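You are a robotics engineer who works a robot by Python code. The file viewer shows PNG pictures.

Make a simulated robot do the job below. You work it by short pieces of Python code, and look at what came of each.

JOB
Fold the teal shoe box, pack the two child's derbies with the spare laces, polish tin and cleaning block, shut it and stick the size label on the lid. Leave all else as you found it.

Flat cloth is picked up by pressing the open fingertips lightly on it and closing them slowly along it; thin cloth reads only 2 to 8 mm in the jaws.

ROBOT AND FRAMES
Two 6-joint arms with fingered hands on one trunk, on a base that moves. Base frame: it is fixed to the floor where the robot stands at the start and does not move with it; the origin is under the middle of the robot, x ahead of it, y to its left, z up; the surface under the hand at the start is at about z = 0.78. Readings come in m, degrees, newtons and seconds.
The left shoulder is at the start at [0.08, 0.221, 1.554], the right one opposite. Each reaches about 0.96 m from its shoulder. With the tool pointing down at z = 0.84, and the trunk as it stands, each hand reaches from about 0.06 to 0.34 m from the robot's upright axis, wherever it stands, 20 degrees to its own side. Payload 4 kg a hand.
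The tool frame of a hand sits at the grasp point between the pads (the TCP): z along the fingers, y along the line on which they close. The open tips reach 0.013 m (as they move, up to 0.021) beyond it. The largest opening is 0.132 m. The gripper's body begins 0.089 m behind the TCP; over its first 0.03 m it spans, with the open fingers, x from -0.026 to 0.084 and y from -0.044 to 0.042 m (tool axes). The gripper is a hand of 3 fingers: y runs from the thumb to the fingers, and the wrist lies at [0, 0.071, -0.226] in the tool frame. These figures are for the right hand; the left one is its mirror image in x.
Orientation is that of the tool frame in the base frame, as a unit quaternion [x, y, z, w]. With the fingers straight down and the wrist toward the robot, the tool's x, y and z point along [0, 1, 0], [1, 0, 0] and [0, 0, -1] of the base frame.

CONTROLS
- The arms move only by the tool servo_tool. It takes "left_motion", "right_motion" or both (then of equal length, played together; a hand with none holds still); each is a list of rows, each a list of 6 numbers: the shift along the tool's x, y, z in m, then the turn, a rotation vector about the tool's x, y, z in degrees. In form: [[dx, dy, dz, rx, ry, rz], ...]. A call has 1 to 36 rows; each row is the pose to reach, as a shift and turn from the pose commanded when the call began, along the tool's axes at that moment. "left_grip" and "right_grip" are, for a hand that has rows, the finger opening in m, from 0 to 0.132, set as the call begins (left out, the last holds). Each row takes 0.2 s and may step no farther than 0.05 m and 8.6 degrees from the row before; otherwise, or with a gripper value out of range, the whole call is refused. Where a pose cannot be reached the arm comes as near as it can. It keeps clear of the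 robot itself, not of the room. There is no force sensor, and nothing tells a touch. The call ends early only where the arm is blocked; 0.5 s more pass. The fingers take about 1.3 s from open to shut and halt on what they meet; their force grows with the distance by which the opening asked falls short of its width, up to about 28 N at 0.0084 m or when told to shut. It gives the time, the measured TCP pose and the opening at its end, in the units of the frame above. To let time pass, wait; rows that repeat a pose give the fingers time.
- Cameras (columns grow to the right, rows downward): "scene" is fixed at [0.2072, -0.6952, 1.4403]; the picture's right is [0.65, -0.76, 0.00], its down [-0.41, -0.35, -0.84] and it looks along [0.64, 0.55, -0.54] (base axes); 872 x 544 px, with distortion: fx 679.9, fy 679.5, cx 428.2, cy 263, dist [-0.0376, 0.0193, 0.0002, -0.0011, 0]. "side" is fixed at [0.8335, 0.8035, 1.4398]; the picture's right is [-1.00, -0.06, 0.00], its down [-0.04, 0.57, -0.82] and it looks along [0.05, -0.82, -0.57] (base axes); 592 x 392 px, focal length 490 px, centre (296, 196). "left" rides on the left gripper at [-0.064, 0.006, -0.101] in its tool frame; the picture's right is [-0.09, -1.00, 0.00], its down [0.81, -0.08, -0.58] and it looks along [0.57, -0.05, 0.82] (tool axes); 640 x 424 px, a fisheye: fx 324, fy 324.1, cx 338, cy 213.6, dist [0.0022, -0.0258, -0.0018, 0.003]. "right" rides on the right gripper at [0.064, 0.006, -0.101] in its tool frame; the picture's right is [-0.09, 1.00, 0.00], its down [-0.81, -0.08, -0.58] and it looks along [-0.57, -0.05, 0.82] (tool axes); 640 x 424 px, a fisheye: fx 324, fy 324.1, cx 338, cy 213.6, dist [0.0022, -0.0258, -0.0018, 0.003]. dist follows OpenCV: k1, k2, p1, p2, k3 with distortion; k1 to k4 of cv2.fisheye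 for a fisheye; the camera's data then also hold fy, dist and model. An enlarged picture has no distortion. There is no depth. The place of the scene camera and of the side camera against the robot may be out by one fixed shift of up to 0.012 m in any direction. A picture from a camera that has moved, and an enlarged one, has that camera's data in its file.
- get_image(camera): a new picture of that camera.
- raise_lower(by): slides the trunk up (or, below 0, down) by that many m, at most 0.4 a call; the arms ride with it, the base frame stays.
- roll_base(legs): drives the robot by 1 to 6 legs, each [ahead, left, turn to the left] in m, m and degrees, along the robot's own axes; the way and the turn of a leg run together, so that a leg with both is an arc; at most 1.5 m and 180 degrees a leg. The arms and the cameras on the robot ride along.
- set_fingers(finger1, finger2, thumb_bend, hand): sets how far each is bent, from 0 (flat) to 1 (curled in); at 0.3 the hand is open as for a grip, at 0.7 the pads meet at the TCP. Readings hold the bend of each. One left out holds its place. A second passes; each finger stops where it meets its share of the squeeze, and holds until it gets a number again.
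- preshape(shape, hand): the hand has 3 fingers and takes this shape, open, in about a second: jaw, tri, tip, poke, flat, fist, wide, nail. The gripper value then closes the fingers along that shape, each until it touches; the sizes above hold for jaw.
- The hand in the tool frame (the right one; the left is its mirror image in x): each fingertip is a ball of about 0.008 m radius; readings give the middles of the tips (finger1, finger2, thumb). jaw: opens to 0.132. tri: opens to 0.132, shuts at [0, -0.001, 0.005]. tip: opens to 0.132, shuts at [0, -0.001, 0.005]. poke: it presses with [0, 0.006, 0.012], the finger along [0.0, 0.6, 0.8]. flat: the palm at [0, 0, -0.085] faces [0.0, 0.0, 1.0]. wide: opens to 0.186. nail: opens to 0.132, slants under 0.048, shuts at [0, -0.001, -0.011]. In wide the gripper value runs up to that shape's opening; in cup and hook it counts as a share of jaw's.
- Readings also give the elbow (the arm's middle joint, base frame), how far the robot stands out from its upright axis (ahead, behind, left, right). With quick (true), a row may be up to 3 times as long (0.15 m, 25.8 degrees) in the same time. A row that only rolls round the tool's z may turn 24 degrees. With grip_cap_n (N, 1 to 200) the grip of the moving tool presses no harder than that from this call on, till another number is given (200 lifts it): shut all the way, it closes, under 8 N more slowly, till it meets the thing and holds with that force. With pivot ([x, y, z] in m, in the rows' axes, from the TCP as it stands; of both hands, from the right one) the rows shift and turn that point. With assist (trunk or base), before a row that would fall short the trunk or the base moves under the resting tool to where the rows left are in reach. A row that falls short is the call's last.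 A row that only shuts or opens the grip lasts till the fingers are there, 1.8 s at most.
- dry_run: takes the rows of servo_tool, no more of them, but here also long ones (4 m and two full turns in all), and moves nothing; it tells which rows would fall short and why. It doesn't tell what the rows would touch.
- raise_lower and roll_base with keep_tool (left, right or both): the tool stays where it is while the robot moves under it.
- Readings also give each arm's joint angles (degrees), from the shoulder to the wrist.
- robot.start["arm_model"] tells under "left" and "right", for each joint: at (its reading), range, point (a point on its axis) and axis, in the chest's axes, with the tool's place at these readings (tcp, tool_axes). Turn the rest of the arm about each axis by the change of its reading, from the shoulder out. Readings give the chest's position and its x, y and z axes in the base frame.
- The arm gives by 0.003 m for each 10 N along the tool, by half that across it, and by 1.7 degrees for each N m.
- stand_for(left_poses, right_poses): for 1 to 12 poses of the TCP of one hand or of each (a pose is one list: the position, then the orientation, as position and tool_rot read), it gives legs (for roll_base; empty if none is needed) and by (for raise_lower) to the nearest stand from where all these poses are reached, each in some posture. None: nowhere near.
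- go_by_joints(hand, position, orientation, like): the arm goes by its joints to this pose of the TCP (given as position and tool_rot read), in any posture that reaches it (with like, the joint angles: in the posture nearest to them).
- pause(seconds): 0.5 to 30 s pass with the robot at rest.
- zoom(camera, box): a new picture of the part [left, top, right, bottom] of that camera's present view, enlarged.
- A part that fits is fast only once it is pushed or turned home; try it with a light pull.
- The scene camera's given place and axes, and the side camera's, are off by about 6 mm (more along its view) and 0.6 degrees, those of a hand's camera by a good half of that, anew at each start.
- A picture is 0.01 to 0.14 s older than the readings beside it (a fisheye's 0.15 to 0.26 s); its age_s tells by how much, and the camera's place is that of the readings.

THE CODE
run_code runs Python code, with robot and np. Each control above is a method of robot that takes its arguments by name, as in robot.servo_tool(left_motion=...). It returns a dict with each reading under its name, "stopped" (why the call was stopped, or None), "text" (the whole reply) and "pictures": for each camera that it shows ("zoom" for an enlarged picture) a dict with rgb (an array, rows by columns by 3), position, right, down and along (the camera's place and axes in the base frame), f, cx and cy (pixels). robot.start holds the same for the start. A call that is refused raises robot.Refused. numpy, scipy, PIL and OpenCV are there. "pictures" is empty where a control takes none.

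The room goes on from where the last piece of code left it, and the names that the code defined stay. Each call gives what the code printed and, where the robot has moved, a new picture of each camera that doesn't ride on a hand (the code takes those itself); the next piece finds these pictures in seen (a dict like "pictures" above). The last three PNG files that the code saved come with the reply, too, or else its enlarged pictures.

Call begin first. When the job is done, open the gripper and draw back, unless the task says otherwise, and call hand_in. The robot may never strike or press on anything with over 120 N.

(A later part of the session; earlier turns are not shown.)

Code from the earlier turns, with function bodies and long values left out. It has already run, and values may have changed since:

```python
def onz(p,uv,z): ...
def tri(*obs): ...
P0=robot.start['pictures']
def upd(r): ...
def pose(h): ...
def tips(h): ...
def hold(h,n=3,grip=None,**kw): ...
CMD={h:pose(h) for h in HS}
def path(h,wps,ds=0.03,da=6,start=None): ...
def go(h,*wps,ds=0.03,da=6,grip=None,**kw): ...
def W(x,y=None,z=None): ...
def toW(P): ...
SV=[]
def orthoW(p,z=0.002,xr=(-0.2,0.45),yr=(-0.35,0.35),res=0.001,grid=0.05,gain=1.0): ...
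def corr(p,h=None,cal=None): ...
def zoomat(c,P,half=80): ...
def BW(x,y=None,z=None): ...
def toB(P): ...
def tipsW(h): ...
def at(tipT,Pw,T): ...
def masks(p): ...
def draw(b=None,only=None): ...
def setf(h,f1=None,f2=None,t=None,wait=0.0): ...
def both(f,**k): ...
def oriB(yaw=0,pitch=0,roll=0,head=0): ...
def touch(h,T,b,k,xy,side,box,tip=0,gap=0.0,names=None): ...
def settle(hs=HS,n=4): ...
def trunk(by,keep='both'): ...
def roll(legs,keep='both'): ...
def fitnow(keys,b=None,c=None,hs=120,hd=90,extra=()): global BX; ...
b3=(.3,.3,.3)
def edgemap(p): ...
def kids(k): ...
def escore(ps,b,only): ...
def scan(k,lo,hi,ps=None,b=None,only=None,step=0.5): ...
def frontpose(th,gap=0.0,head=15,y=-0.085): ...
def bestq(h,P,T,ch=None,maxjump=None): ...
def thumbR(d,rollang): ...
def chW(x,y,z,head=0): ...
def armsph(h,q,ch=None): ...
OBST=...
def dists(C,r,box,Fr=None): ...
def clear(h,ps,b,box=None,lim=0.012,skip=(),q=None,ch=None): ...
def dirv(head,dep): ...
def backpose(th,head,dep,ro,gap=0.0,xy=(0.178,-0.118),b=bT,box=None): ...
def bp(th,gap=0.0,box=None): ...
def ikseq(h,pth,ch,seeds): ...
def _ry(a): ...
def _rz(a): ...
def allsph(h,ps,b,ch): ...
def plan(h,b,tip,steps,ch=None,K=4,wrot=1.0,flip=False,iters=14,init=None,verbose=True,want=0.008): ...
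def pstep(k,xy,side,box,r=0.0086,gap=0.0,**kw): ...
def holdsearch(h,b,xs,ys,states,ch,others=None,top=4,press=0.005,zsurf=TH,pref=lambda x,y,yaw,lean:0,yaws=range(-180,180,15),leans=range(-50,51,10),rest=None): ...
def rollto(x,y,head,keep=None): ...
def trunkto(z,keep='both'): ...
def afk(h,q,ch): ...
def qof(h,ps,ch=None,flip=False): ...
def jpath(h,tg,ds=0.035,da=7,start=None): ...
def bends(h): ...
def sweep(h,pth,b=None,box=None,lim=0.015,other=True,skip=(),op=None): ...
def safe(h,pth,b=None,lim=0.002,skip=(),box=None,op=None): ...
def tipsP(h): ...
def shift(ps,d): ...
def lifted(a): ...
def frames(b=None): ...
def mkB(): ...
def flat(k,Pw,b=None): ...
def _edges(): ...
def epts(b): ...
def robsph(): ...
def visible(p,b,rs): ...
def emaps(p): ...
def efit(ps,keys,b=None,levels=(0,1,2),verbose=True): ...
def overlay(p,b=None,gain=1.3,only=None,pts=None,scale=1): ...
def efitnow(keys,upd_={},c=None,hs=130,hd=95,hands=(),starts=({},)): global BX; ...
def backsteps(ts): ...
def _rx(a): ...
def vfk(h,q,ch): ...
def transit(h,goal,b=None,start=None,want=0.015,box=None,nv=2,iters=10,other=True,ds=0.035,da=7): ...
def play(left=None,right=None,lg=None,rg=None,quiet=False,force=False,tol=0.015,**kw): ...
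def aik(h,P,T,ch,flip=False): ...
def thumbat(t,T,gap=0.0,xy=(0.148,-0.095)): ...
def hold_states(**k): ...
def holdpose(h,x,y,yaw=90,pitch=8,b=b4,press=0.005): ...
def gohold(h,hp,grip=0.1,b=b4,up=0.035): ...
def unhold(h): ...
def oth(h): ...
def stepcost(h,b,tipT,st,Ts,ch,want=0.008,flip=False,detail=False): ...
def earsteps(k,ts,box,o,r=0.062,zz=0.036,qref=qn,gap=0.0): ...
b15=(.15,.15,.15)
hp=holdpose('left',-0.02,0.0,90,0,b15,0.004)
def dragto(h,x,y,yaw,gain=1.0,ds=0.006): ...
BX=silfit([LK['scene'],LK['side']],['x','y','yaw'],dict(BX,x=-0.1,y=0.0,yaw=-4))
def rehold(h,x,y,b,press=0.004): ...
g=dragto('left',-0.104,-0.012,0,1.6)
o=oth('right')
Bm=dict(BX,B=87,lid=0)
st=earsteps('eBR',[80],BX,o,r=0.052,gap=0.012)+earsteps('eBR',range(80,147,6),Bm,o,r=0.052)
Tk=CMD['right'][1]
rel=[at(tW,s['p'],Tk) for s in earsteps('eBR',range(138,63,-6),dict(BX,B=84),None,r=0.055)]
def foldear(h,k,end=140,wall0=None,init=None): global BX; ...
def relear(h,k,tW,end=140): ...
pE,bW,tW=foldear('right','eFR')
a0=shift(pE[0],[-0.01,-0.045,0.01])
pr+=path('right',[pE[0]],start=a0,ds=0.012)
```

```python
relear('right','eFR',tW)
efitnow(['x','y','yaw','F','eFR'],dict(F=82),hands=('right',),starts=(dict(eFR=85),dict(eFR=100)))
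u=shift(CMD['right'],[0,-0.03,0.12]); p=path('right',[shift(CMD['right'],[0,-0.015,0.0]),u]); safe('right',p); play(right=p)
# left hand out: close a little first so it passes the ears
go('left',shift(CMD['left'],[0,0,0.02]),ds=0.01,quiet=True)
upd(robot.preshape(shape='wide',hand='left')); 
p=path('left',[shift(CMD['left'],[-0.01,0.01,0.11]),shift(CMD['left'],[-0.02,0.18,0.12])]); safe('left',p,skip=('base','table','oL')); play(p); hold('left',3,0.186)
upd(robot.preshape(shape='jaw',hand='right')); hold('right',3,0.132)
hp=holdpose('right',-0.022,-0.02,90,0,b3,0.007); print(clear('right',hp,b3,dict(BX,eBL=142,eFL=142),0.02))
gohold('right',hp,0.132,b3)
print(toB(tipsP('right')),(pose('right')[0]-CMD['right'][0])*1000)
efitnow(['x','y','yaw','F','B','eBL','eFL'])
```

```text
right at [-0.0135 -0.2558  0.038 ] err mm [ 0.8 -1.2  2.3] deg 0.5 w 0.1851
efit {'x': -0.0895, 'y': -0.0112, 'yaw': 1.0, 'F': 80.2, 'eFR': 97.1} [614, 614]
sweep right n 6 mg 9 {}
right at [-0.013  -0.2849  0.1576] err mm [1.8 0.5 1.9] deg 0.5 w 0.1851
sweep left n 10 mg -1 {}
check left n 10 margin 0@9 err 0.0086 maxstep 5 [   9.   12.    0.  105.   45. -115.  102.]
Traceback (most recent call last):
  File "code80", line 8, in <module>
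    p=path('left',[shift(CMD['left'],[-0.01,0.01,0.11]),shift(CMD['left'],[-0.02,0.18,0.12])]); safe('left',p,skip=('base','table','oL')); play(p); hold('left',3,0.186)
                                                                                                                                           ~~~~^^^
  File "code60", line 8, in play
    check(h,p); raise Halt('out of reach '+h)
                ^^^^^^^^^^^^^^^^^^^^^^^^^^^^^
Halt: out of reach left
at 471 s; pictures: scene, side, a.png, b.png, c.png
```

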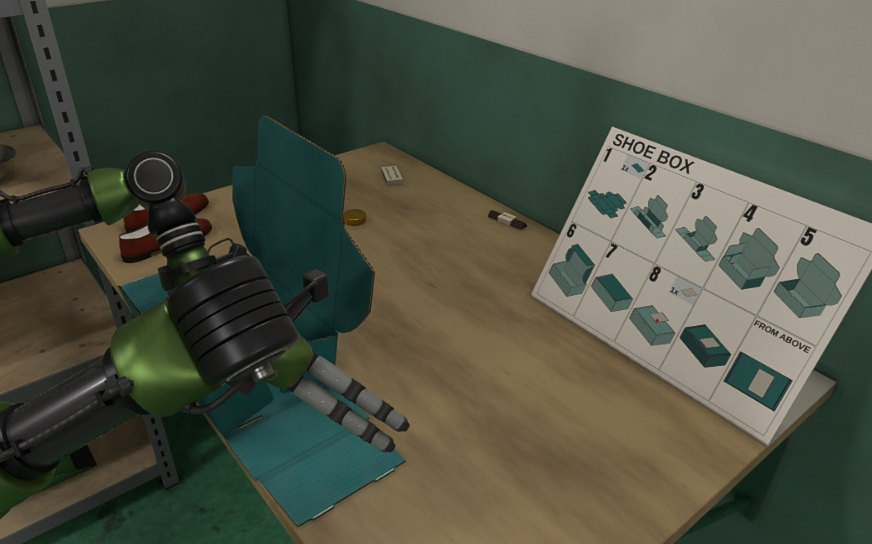

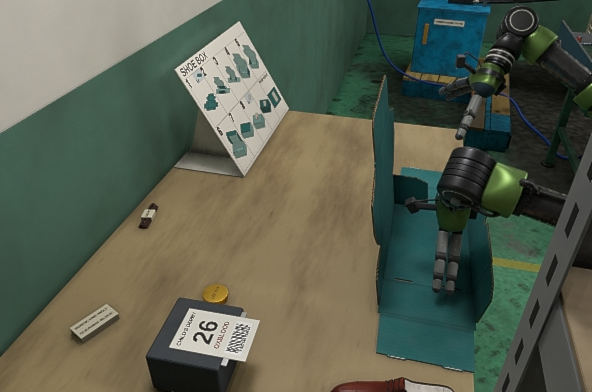

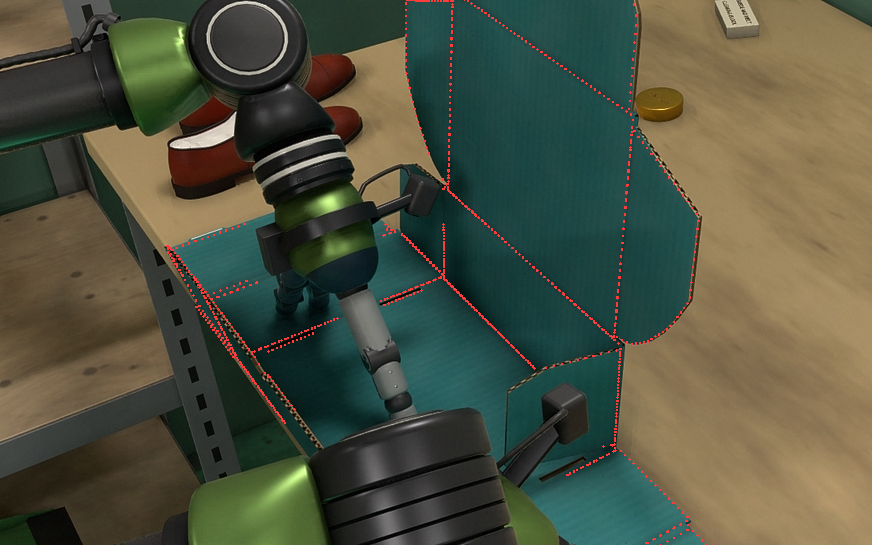

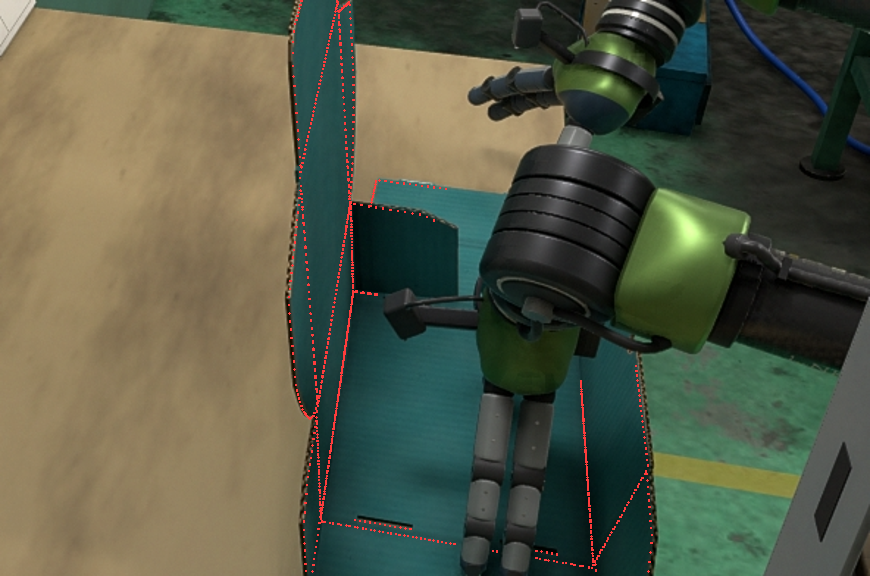

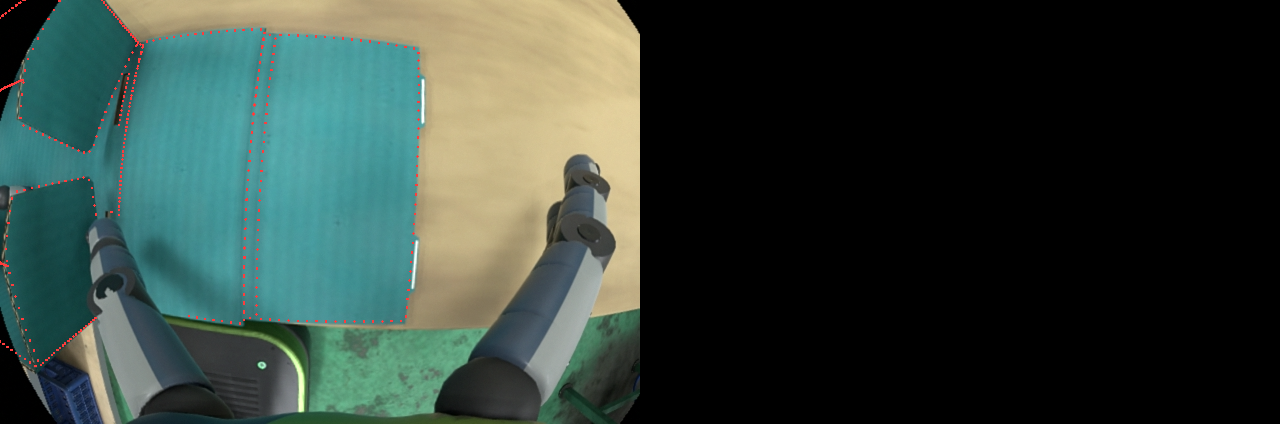

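```python
roll([[-0.04,0,0]]); trunk(0.02)
hold('left',3,0.186)
p=transit('left',(BW(-0.03,0.25,0.14),oriB(85,25))); safe('left',p,skip=('base','table','oL')); play(p)
upd(robot.preshape(shape='jaw',hand='right')); hold('right',3,0.132)
hp=holdpose('right',-0.022,-0.02,90,0,b3,0.007); print(clear('right',hp,b3,dict(BX,eBL=142,eFL=142),0.02))
gohold('right',hp,0.132,b3)
print(toB(tipsP('right')),(pose('right')[0]-CMD['right'][0])*1000)
efitnow(['x','y','yaw','F','B','eBL','eFL'])
```

```text
roll None [-0.6774  0.0022  0.6007] [0.0305, 0.1397, -10.8]
trunk None [-0.6785  0.001   0.618 ]
sweep left n 9 mg 17 {}
left at [-0.0322  0.2514  0.1391] err mm [-2.2  1.3 -0.9] deg 0.3 w 0.1857
{'table': (-4, 'f1.3tip'), 'base': (-7, 'f1.3tip'), 'eFL': (9, 'th.3'), 'eFR': (15, 'f1.3'), 'eBR': (17, 'f1.3')}
sweep right n 14 mg 14 {'eFR': (12, 'f1.3tip', 13)}
right at [-0.0201 -0.0201  0.045 ] err mm [ 1.9 -0.1  1.2] deg 0.9 w 0.1319
settle {'right': [1.6, -0.1, 0.2]}
right at [-0.0237 -0.0193  0.0139] err mm [-1.8  0.7  5.1] deg 0.4 w 0.1319
[[-0.0112 -0.094   0.0091]
 [-0.0348 -0.0943  0.0087]
 [-0.0235  0.0558  0.0103]] [-1.5863  1.0267  5.1   ]
efit {'x': -0.0897, 'y': -0.0123, 'yaw': 1.0, 'F': 80.6, 'B': 82.3, 'eBL': 0.0, 'eFL': 79.3} score 463
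at 486 s; pictures: scene, side, a.png, b.png
```

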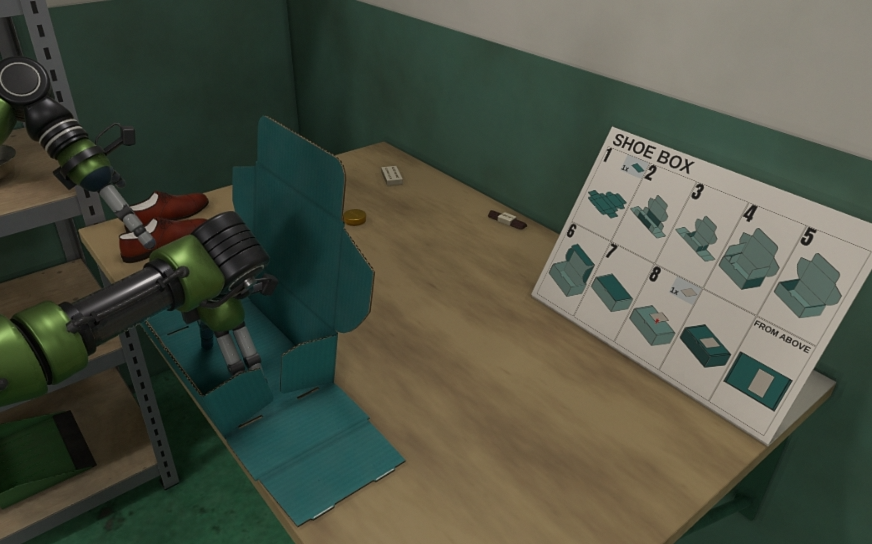

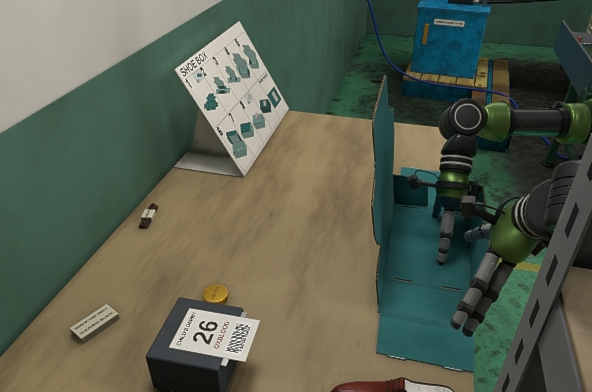

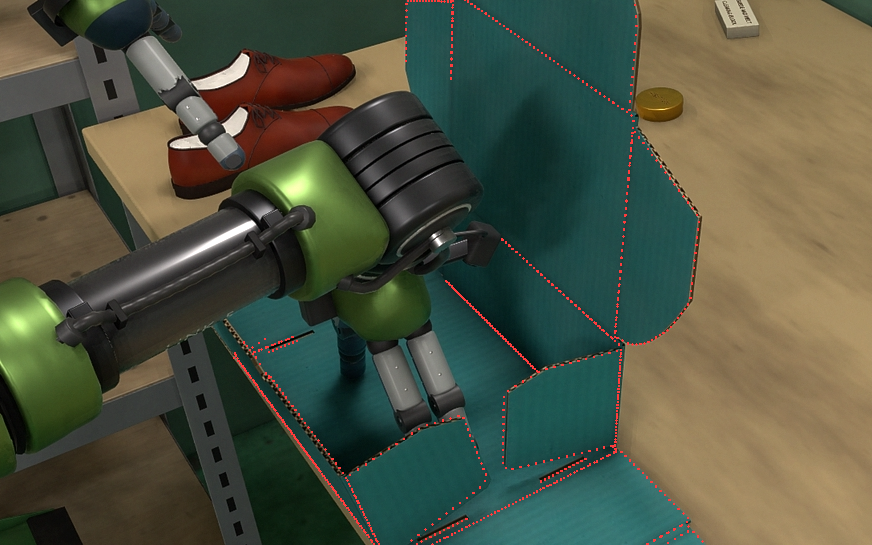

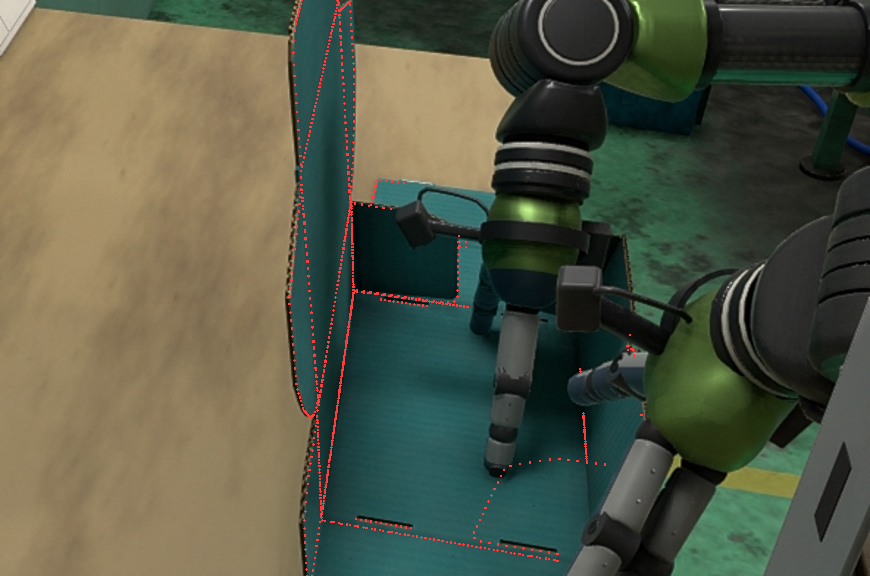

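```python
BX['eFL']=0; BX['eBL']=0
pE,bW,tW=foldear('left','eBL')
a0=shift(pE[0],[0.0,0.04,0.0])
p=transit('left',a0,bW); p+=path('left',[pE[0]],start=a0,ds=0.012); sweep('left',p,bW); sweep('left',pE,bW,skip=('eBL',))
```

```text
plan cost 0.79
  0 z [ 0.53 -0.02 -0.85] y [0.63 0.68 0.37] [  6  47  30  27 -81  24] mg 8 {}
  68.0 z [ 0.69 -0.18 -0.7 ] y [0.49 0.83 0.27] [ 10  19  69  45 -84  25] mg 31 {'eBL': (0, 'th.3tip')}
  140.0 z [ 0.74 -0.18 -0.65] y [0.44 0.86 0.25] [  4  16  72  47 -75  29] mg 40 {'eBL': (-1, 'th.3tip')}
sweep left n 15 mg 3 {'eBL': (6, 'th.3tip', 8), 'label': (2, 'f1.3tip', 11)}
sweep left n 25 mg 8 {'dL': (11, 'cam', 2), 'shoes': (9, 'f2.3tip', 8)}
at 486 s; pictures: none, as the robot has not moved
```

```python
zs=zoomat('scene',W(0.25,0.37,0.07),40); zd=zoomat('side',W(0.25,0.37,0.07),62)
overlay(zs,only=[],gain=1.7).save('a.png'); overlay(zd,only=[],gain=1.2,scale=1.47).save('b.png')
zsh=zoomat('scene',W(-0.03,0.42,0.03),45); overlay(zsh,only=[],gain=1.8).save('c.png')
```

```text
at 486 s; pictures: a.png, b.png, c.png
```

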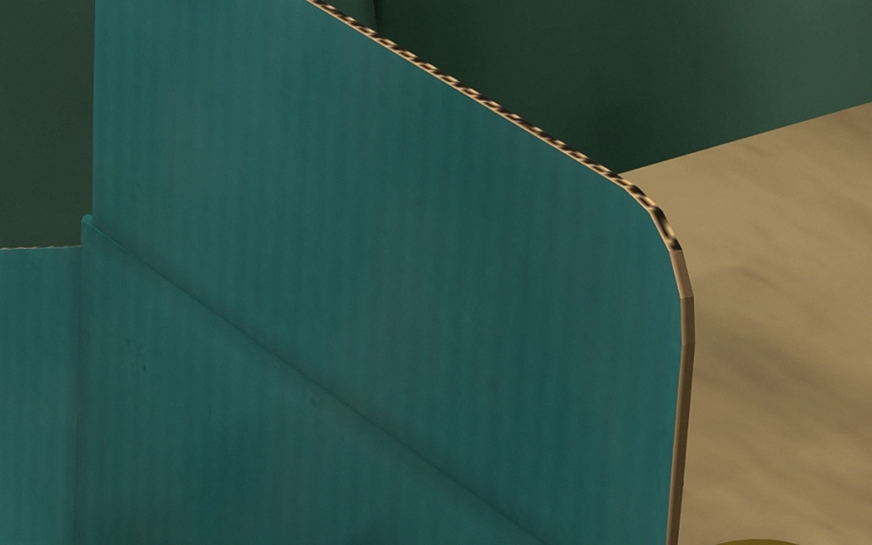

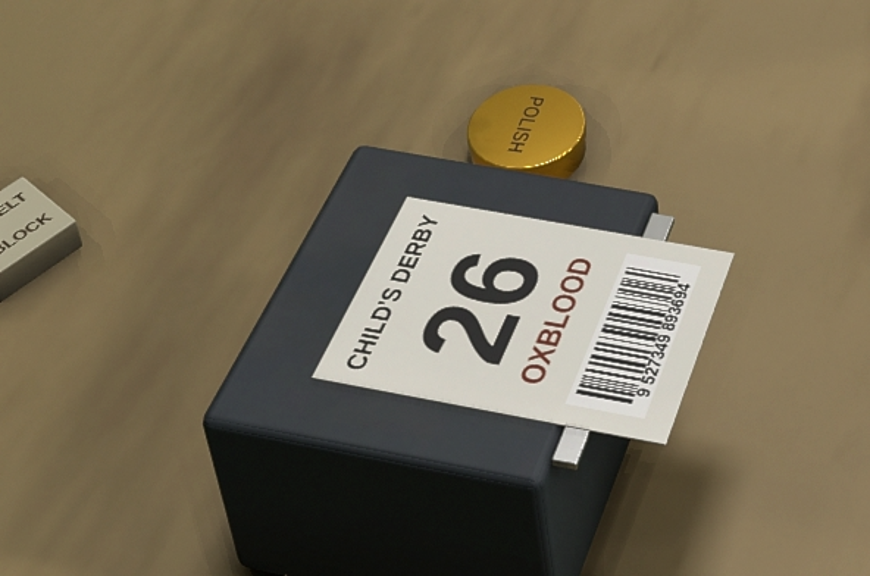

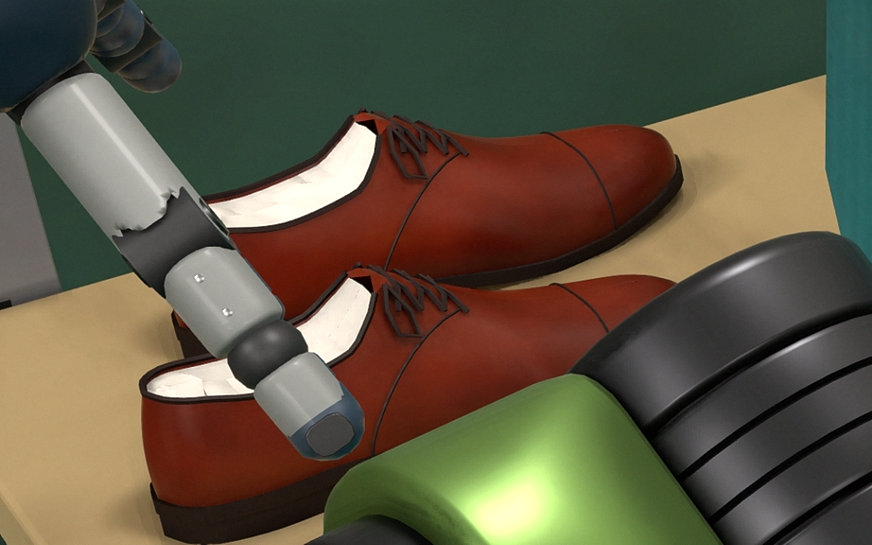

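```python
pl0=corr(P0['left'],'left'); LAB=[]
for a,c in(((185,109),(407,197)),((247,136),(734,253)),((243,190),(667,443)),((187,158),(312,376))):
    X,e=tri((pl0,a),(zd,(c[0]/1.47,c[1]/1.47))); LAB.append(toW(X)); print(toW(X),np.round(e,4))
zl=np.mean([l[2] for l in LAB])
for c in((360,146),(655,194),(543,484),(205,421)): print('disp top',toW(onz(zd,(c[0]/1.47,c[1]/1.47),0.78+zl-0.001)))
orthoW(corr(SV[0]),0.005,(-0.18,0.14),(0.28,0.6),0.0005,0.02).save('a.png'); orthoW(pl0,0.005,(-0.18,0.14),(0.28,0.6),0.0005,0.02).save('b.png')
```

```text
[0.274  0.3415 0.0779] [0.0007 0.0007]
[0.1609 0.3343 0.0757] [0.0007 0.0007]
[0.1571 0.4104 0.0763] [0.0009 0.0009]
[0.27   0.4173 0.0777] [0.0002 0.0002]
disp top [0.3    0.3231 0.0759]
disp top [0.194  0.3174 0.0759]
disp top [0.1869 0.4338 0.0759]
disp top [0.2947 0.4397 0.0759]
at 486 s; pictures: a.png, b.png
```

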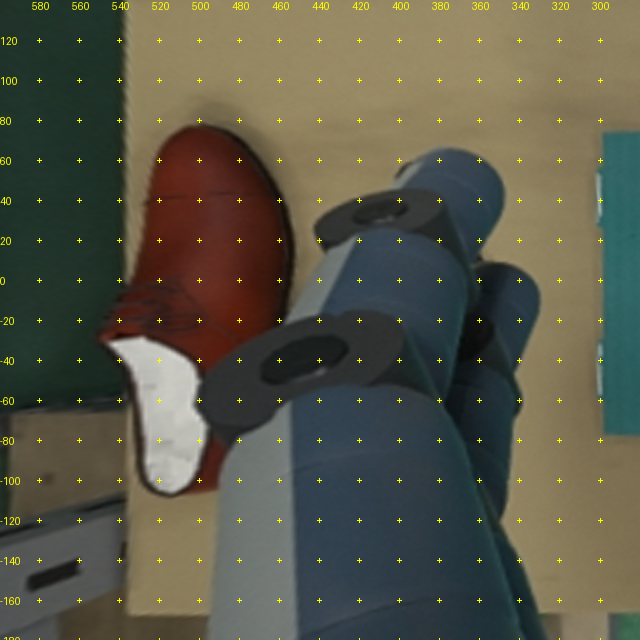

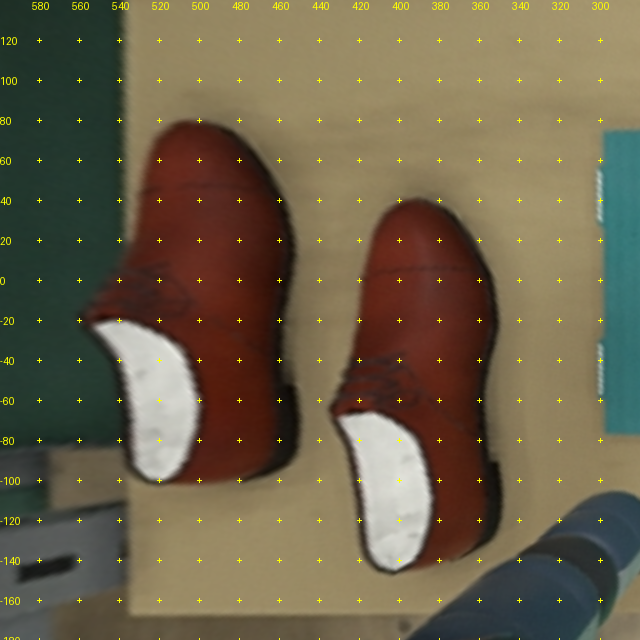

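```python
OBST[:]=[('card',(0.368,-0.60,0.0),(0.52,-0.15,0.27)),('disp',(0.185,0.315,0),(0.302,0.442,0.078)),('label',(0.155,0.332,0.072),(0.276,0.42,0.082)),('shoeA',(-0.142,0.349,0),(0.042,0.417,0.066)),('shoeB',(-0.102,0.45,0),(0.082,0.517,0.066)),('tin',(0.255,0.215,0),(0.305,0.27,0.02)),('shelf',(-1.0,0.555,-0.8),(-0.08,1.0,1.2))]
XE=-0.167
pE,bW,tW=foldear('left','eBL')
a0=shift(pE[0],[-0.005,0.04,0.0])
p=transit('left',a0,bW,iters=14); p+=path('left',[pE[0]],start=a0,ds=0.012); safe('left',p,bW,lim=0.004); sweep('left',pE,bW,skip=('eBL',))
play(p); play(path('left',pE[1:],ds=0.01))
efitnow(['x','y','yaw','B','eBL'],dict(B=82),hands=('left',),starts=(dict(eBL=125),dict(eBL=138)))
print(tips('left')[2],flat('eBL',tipsW('left')[2]))
```

```text
plan cost 0.77
  0 z [ 0.52 -0.02 -0.85] y [0.61 0.71 0.35] [  6  47  30  28 -81  25] mg 8 {'eBL': (8, 'th.2')}
  68.0 z [ 0.66 -0.13 -0.74] y [0.45 0.86 0.25] [ 10  18  71  43 -83  31] mg 32 {'eBL': (0, 'th.3tip')}
  140.0 z [ 0.74 -0.09 -0.66] y [0.35 0.9  0.27] [  3  13  77  44 -72  36] mg 43 {'eBL': (-1, 'th.3tip')}
sweep left n 14 mg 7 {'eBL': (8, 'th.2', 13)}
sweep left n 25 mg 8 {'dL': (15, 'cam', 2)}
left at [0.1799 0.2517 0.0565] err mm [ 0.4 -1.3 -0.8] deg 0.2 w 0.1857
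left at [0.0912 0.183  0.0607] err mm [-2.   0.9  1.5] deg 0.5 w 0.1857
efit {'x': -0.0897, 'y': -0.011, 'yaw': 1.0, 'B': 87.8, 'eBL': 140.0} [495, 495]
[-0.0001 -0.1025 -0.0155] [ 0.123   0.1768 -0.0097]
at 497 s; pictures: scene, side, a.png, b.png, c.png
```

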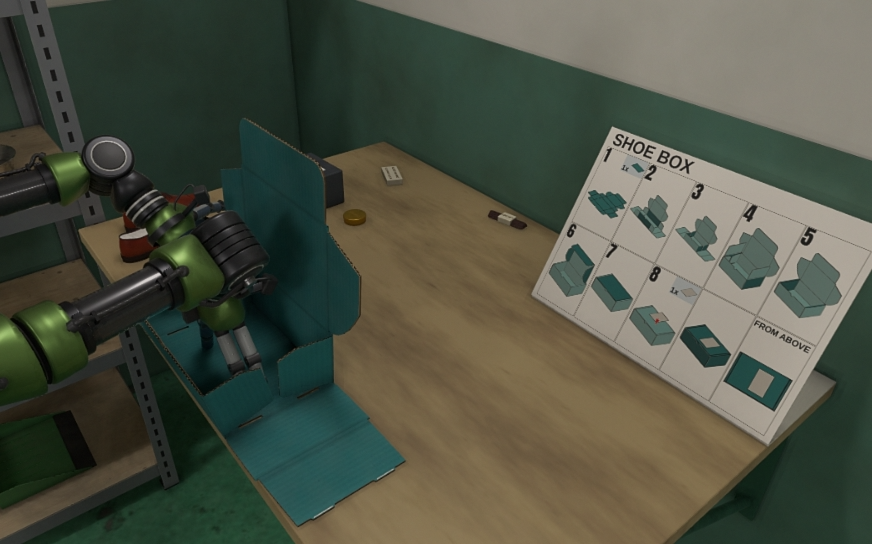

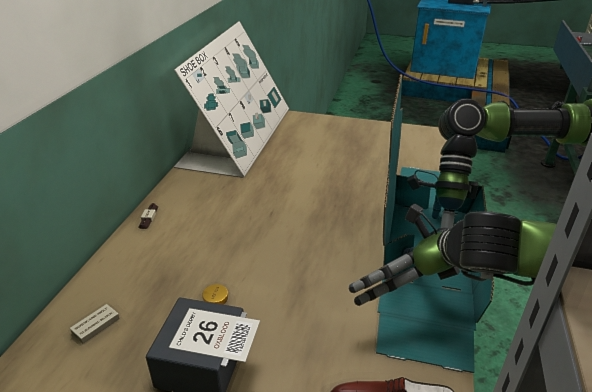

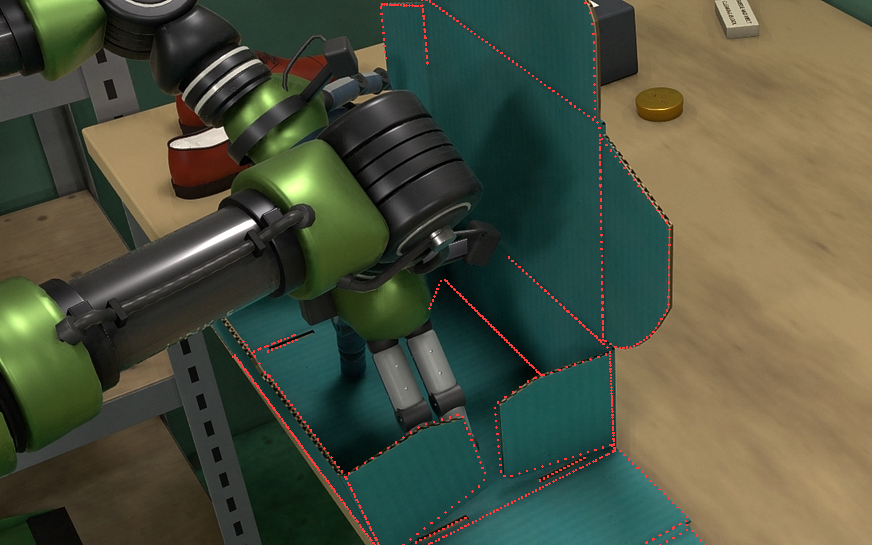

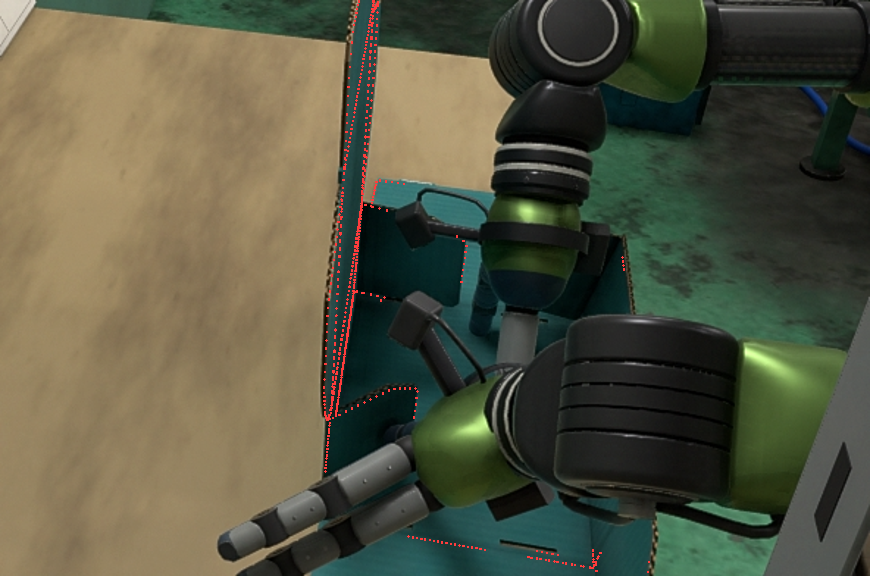

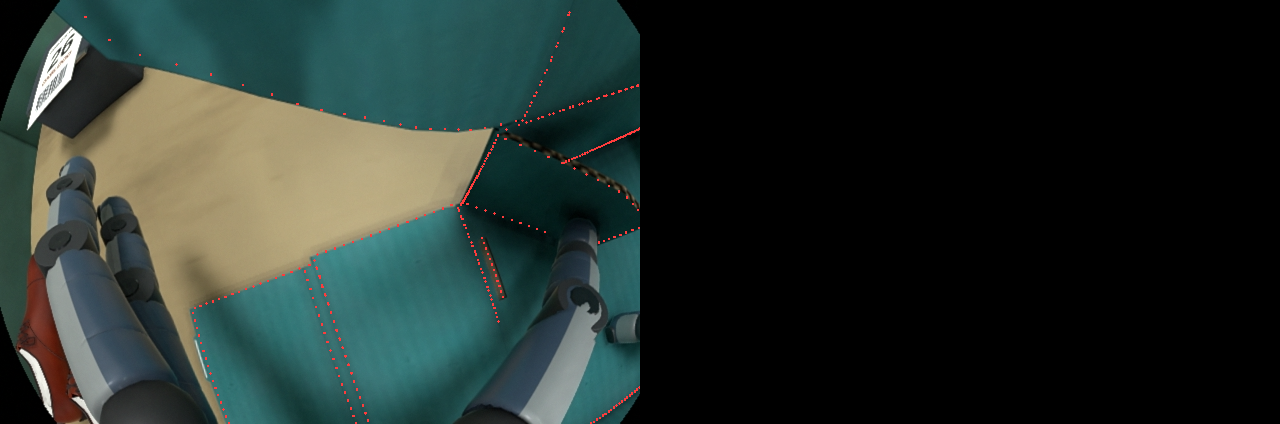

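```python
relear('left','eBL',tW)
efitnow(['x','y','yaw','B','eBL'],dict(),hands=('left',),starts=(dict(eBL=88),dict(eBL=102)))
pE,bW,tW=foldear('left','eFL')
a0=shift(pE[0],[-0.01,0.04,0.01])
p=transit('left',a0,bW,iters=14); p+=path('left',[pE[0]],start=a0,ds=0.012); safe('left',p,bW,lim=0.004); sweep('left',pE,bW,skip=('eFL',))
play(p); play(path('left',pE[1:],ds=0.01))
efitnow(['x','y','yaw','F','eFL'],dict(F=82),hands=('left',),starts=(dict(eFL=125),dict(eFL=138)))
print(tips('left')[2],flat('eFL',tipsW('left')[2]))
```

```text
left at [0.0836 0.2426 0.058 ] err mm [-1.  -1.2 -0.6] deg 0.2 w 0.1857
efit {'x': -0.0892, 'y': -0.0115, 'yaw': 0.8, 'B': 87.8, 'eBL': 96.2} [541, 541]
plan cost 0.07
  0 z [ 0.66  0.05 -0.75] y [0.29 0.91 0.31] [ 15  -8 105  38 -86  39] mg 20 {}
  68.0 z [ 0.65  0.03 -0.76] y [0.3  0.91 0.29] [  9   2  94  37 -83  44] mg 32 {'eFL': (-1, 'th.3tip')}
  140.0 z [ 0.65  0.01 -0.76] y [0.31 0.91 0.27] [  1   1  96  36 -79  51] mg 26 {'eFL': (0, 'th.3tip')}
sweep left n 24 mg 20 {'shoeA': (9, 'f2.3tip', 23), 'eFL': (12, 'th.3tip', 23)}
sweep left n 25 mg 20 {'shoeA': (8, 'f2.3tip', 6)}
left at [-0.0717  0.2737  0.0553] err mm [-1.6 -1.   1.7] deg 0.4 w 0.1857
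left at [-0.0037  0.1858  0.0596] err mm [0.  0.8 1.3] deg 0.4 w 0.1827
efit {'x': -0.0895, 'y': -0.011, 'yaw': 1.0, 'F': 76.7, 'eFL': 136.2} [602, 602]
[ 0.0003 -0.1002 -0.0115] [-0.1112  0.1809 -0.0135]
at 511 s; pictures: scene, side, a.png, b.png, c.png
```

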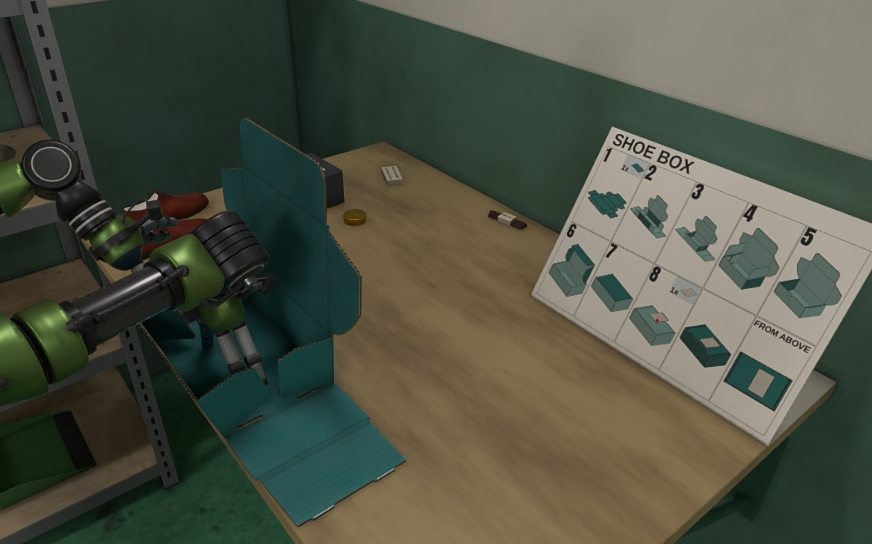

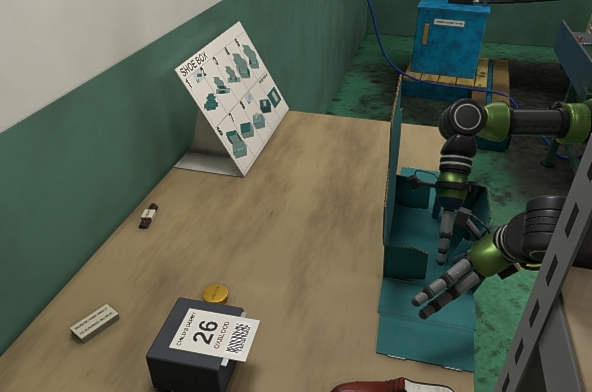

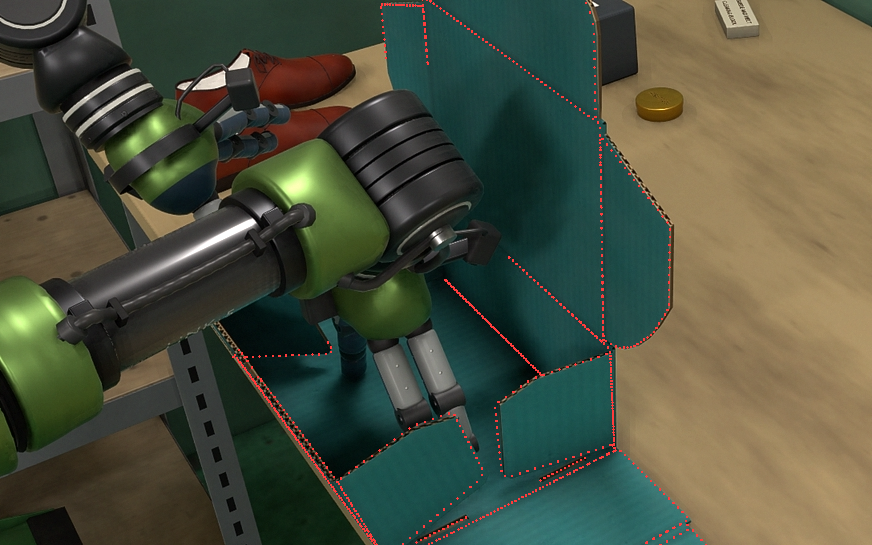

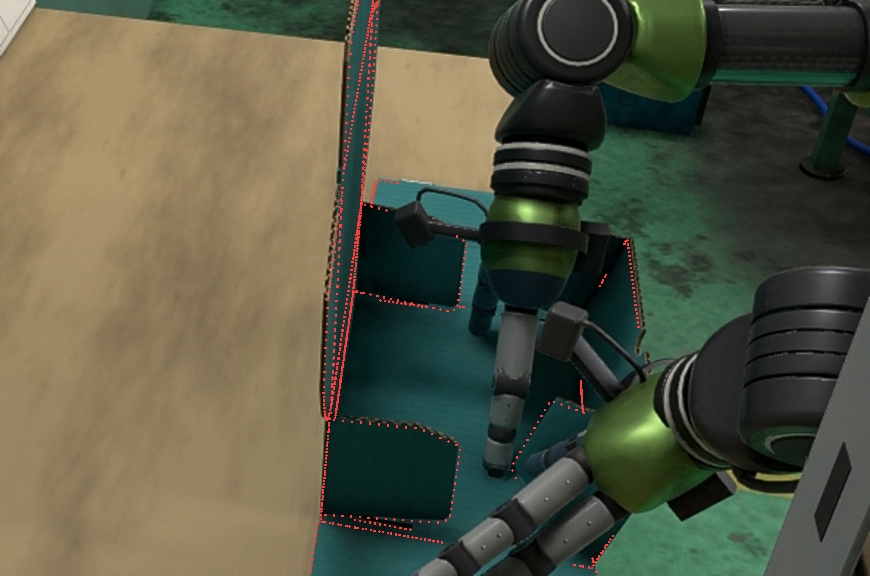

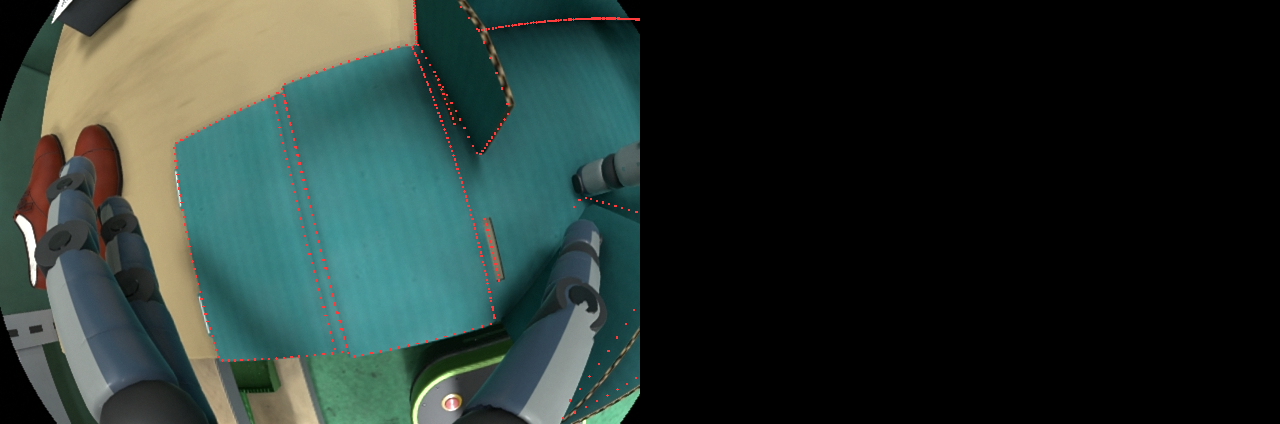

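```python
relear('left','eFL',tW)
efitnow(['x','y','yaw','F','eFL'],dict(F=79),hands=('left',),starts=(dict(eFL=88),dict(eFL=102)))
p=transit('left',(BW(-0.2,0.28,0.1),CMD['left'][1])); safe('left',p); play(p)
rehold('right',-0.012,0.0,b3,0.004)
g=dragto('right',-0.114,-0.012,0,1.45)
efitnow(['x','y','yaw','F','B'],g,starts=({},dict(x=-0.105),dict(x=-0.12)))
print({k:round(BX[k],1) for k in('eFL','eFR','eBL','eBR')},toB(tipsP('right')))
```

```text
left at [0.0047 0.2464 0.0575] err mm [-0.3 -0.1 -0.2] deg 0.2 w 0.1847
efit {'x': -0.0892, 'y': -0.011, 'yaw': 1.0, 'F': 75.5, 'eFL': 96.2} [589, 589]
Traceback (most recent call last):
  File "code87", line 4, in <module>
    p=transit('left',(BW(-0.2,0.28,0.1),CMD['left'][1])); safe('left',p); play(p)
  File "code58", line 14, in transit
    if m<0: raise Halt('goal out of reach %s'%qb.round())
            ^^^^^^^^^^^^^^^^^^^^^^^^^^^^^^^^^^^^^^^^^^^^^
Halt: goal out of reach [ 27. -26.   0. 126.  41. -98.  32.]
at 514 s; pictures: scene, side, a.png, b.png, c.png
```

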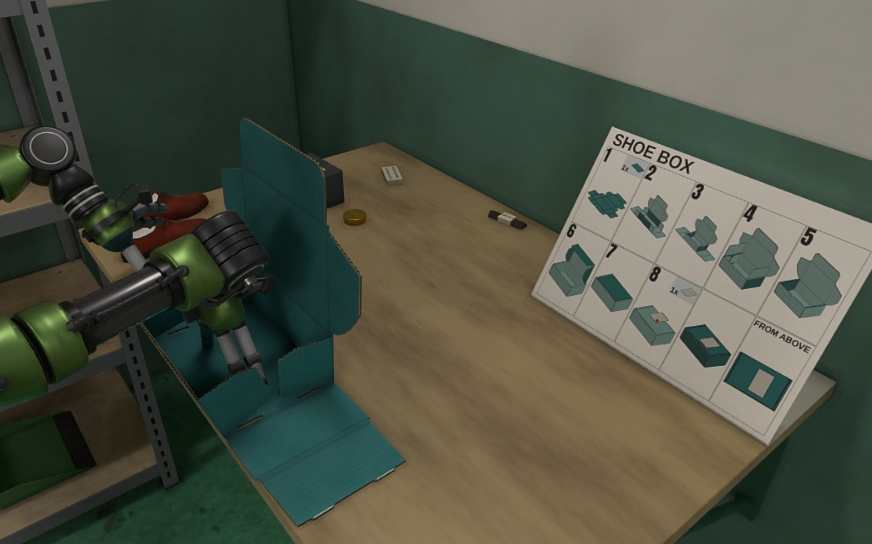

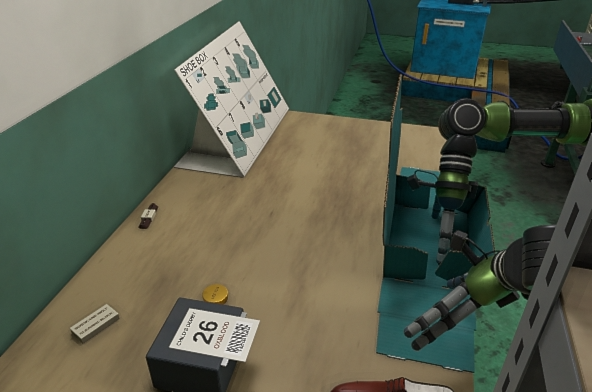

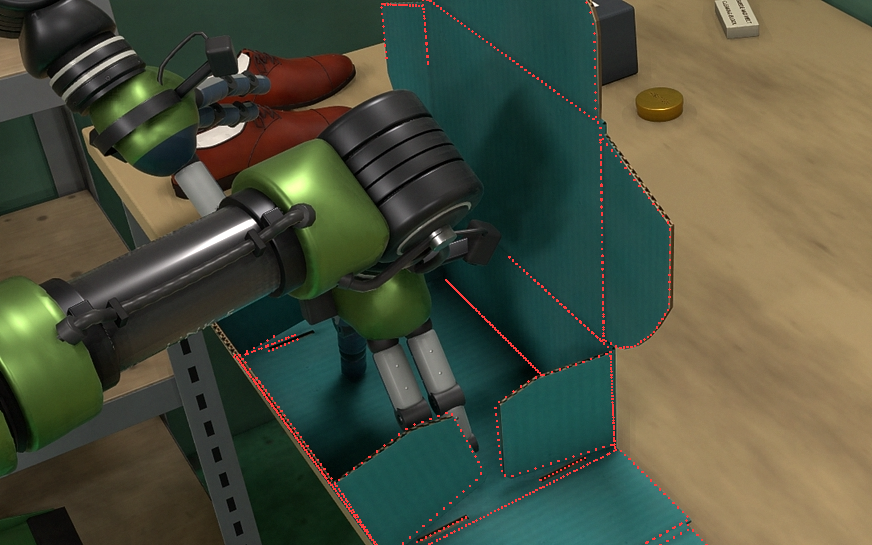

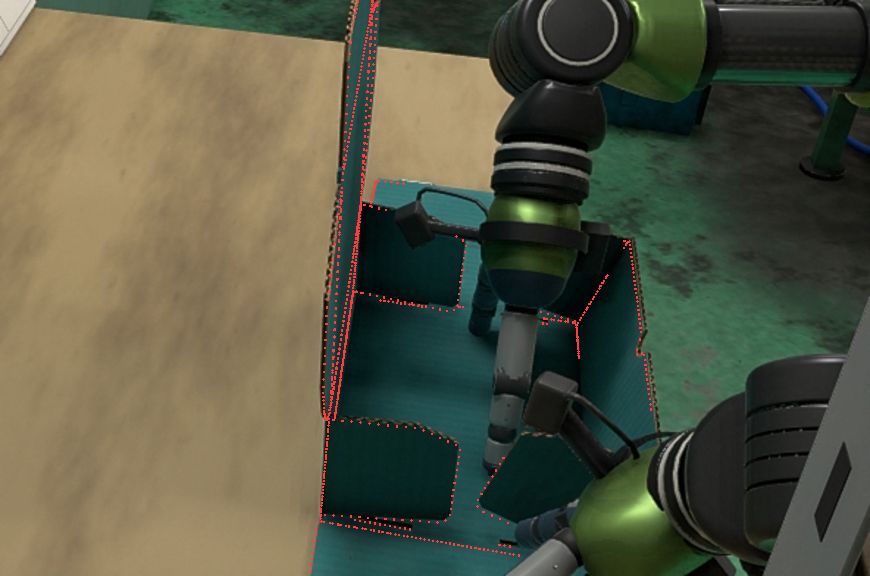

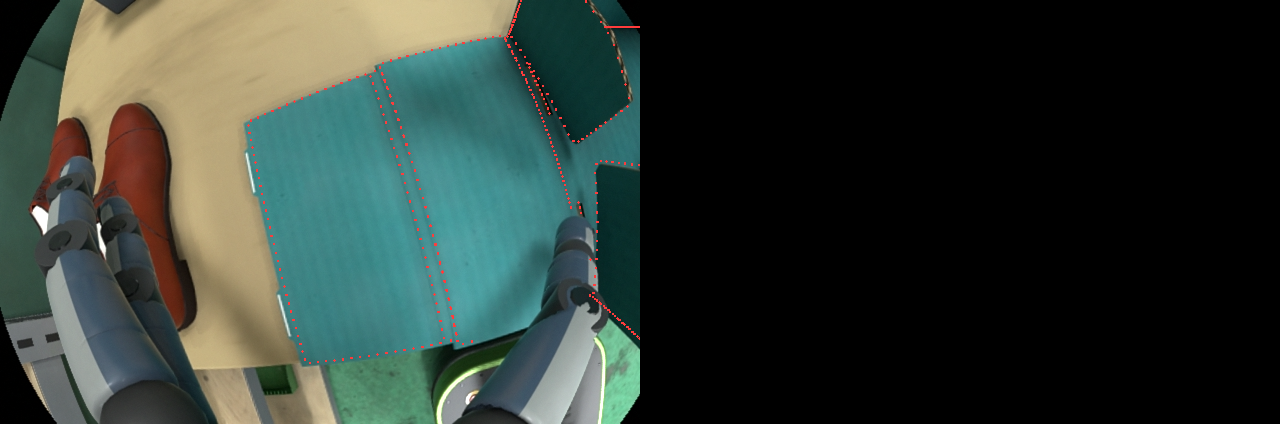

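```python
p=transit('left',(BW(-0.08,0.28,0.14),CMD['left'][1])); safe('left',p); play(p)
rehold('right',-0.012,0.0,b3,0.004)
g=dragto('right',-0.114,-0.012,0,1.45)
go('right',shift(CMD['right'],[0,0,0.02]),ds=0.01)
efitnow(['x','y','yaw','F','B'],g,starts=({},dict(x=-0.105),dict(x=-0.12)))
print({k:round(BX[k],1) for k in('eFL','eFR','eBL','eBR')},toB(tipsP('right')))
```

```text
sweep left n 6 mg 15 {}
left at [-0.0808  0.2793  0.1403] err mm [-0.8 -0.7  0.3] deg 0.2 w 0.1847
right at [-0.0474 -0.0013  0.0144] err mm [ 0.5 -0.7  2.6] deg 0.6 w 0.1302
right at [-0.0485 -0.0007  0.0321] err mm [-0.6 -0.2  0.3] deg 0.4 w 0.132
efit {'x': -0.11, 'y': -0.0125, 'yaw': -0.5, 'F': 76.2, 'B': 88.1} [530, 532, 532]
{'eFL': 96.2, 'eFR': 97.1, 'eBL': 96.2, 'eBR': 100.6} [[-0.0153 -0.0739  0.027 ]
 [-0.0387 -0.0748  0.0267]
 [-0.0283  0.0749  0.0282]]
at 521 s; pictures: scene, side, a.png, b.png
```

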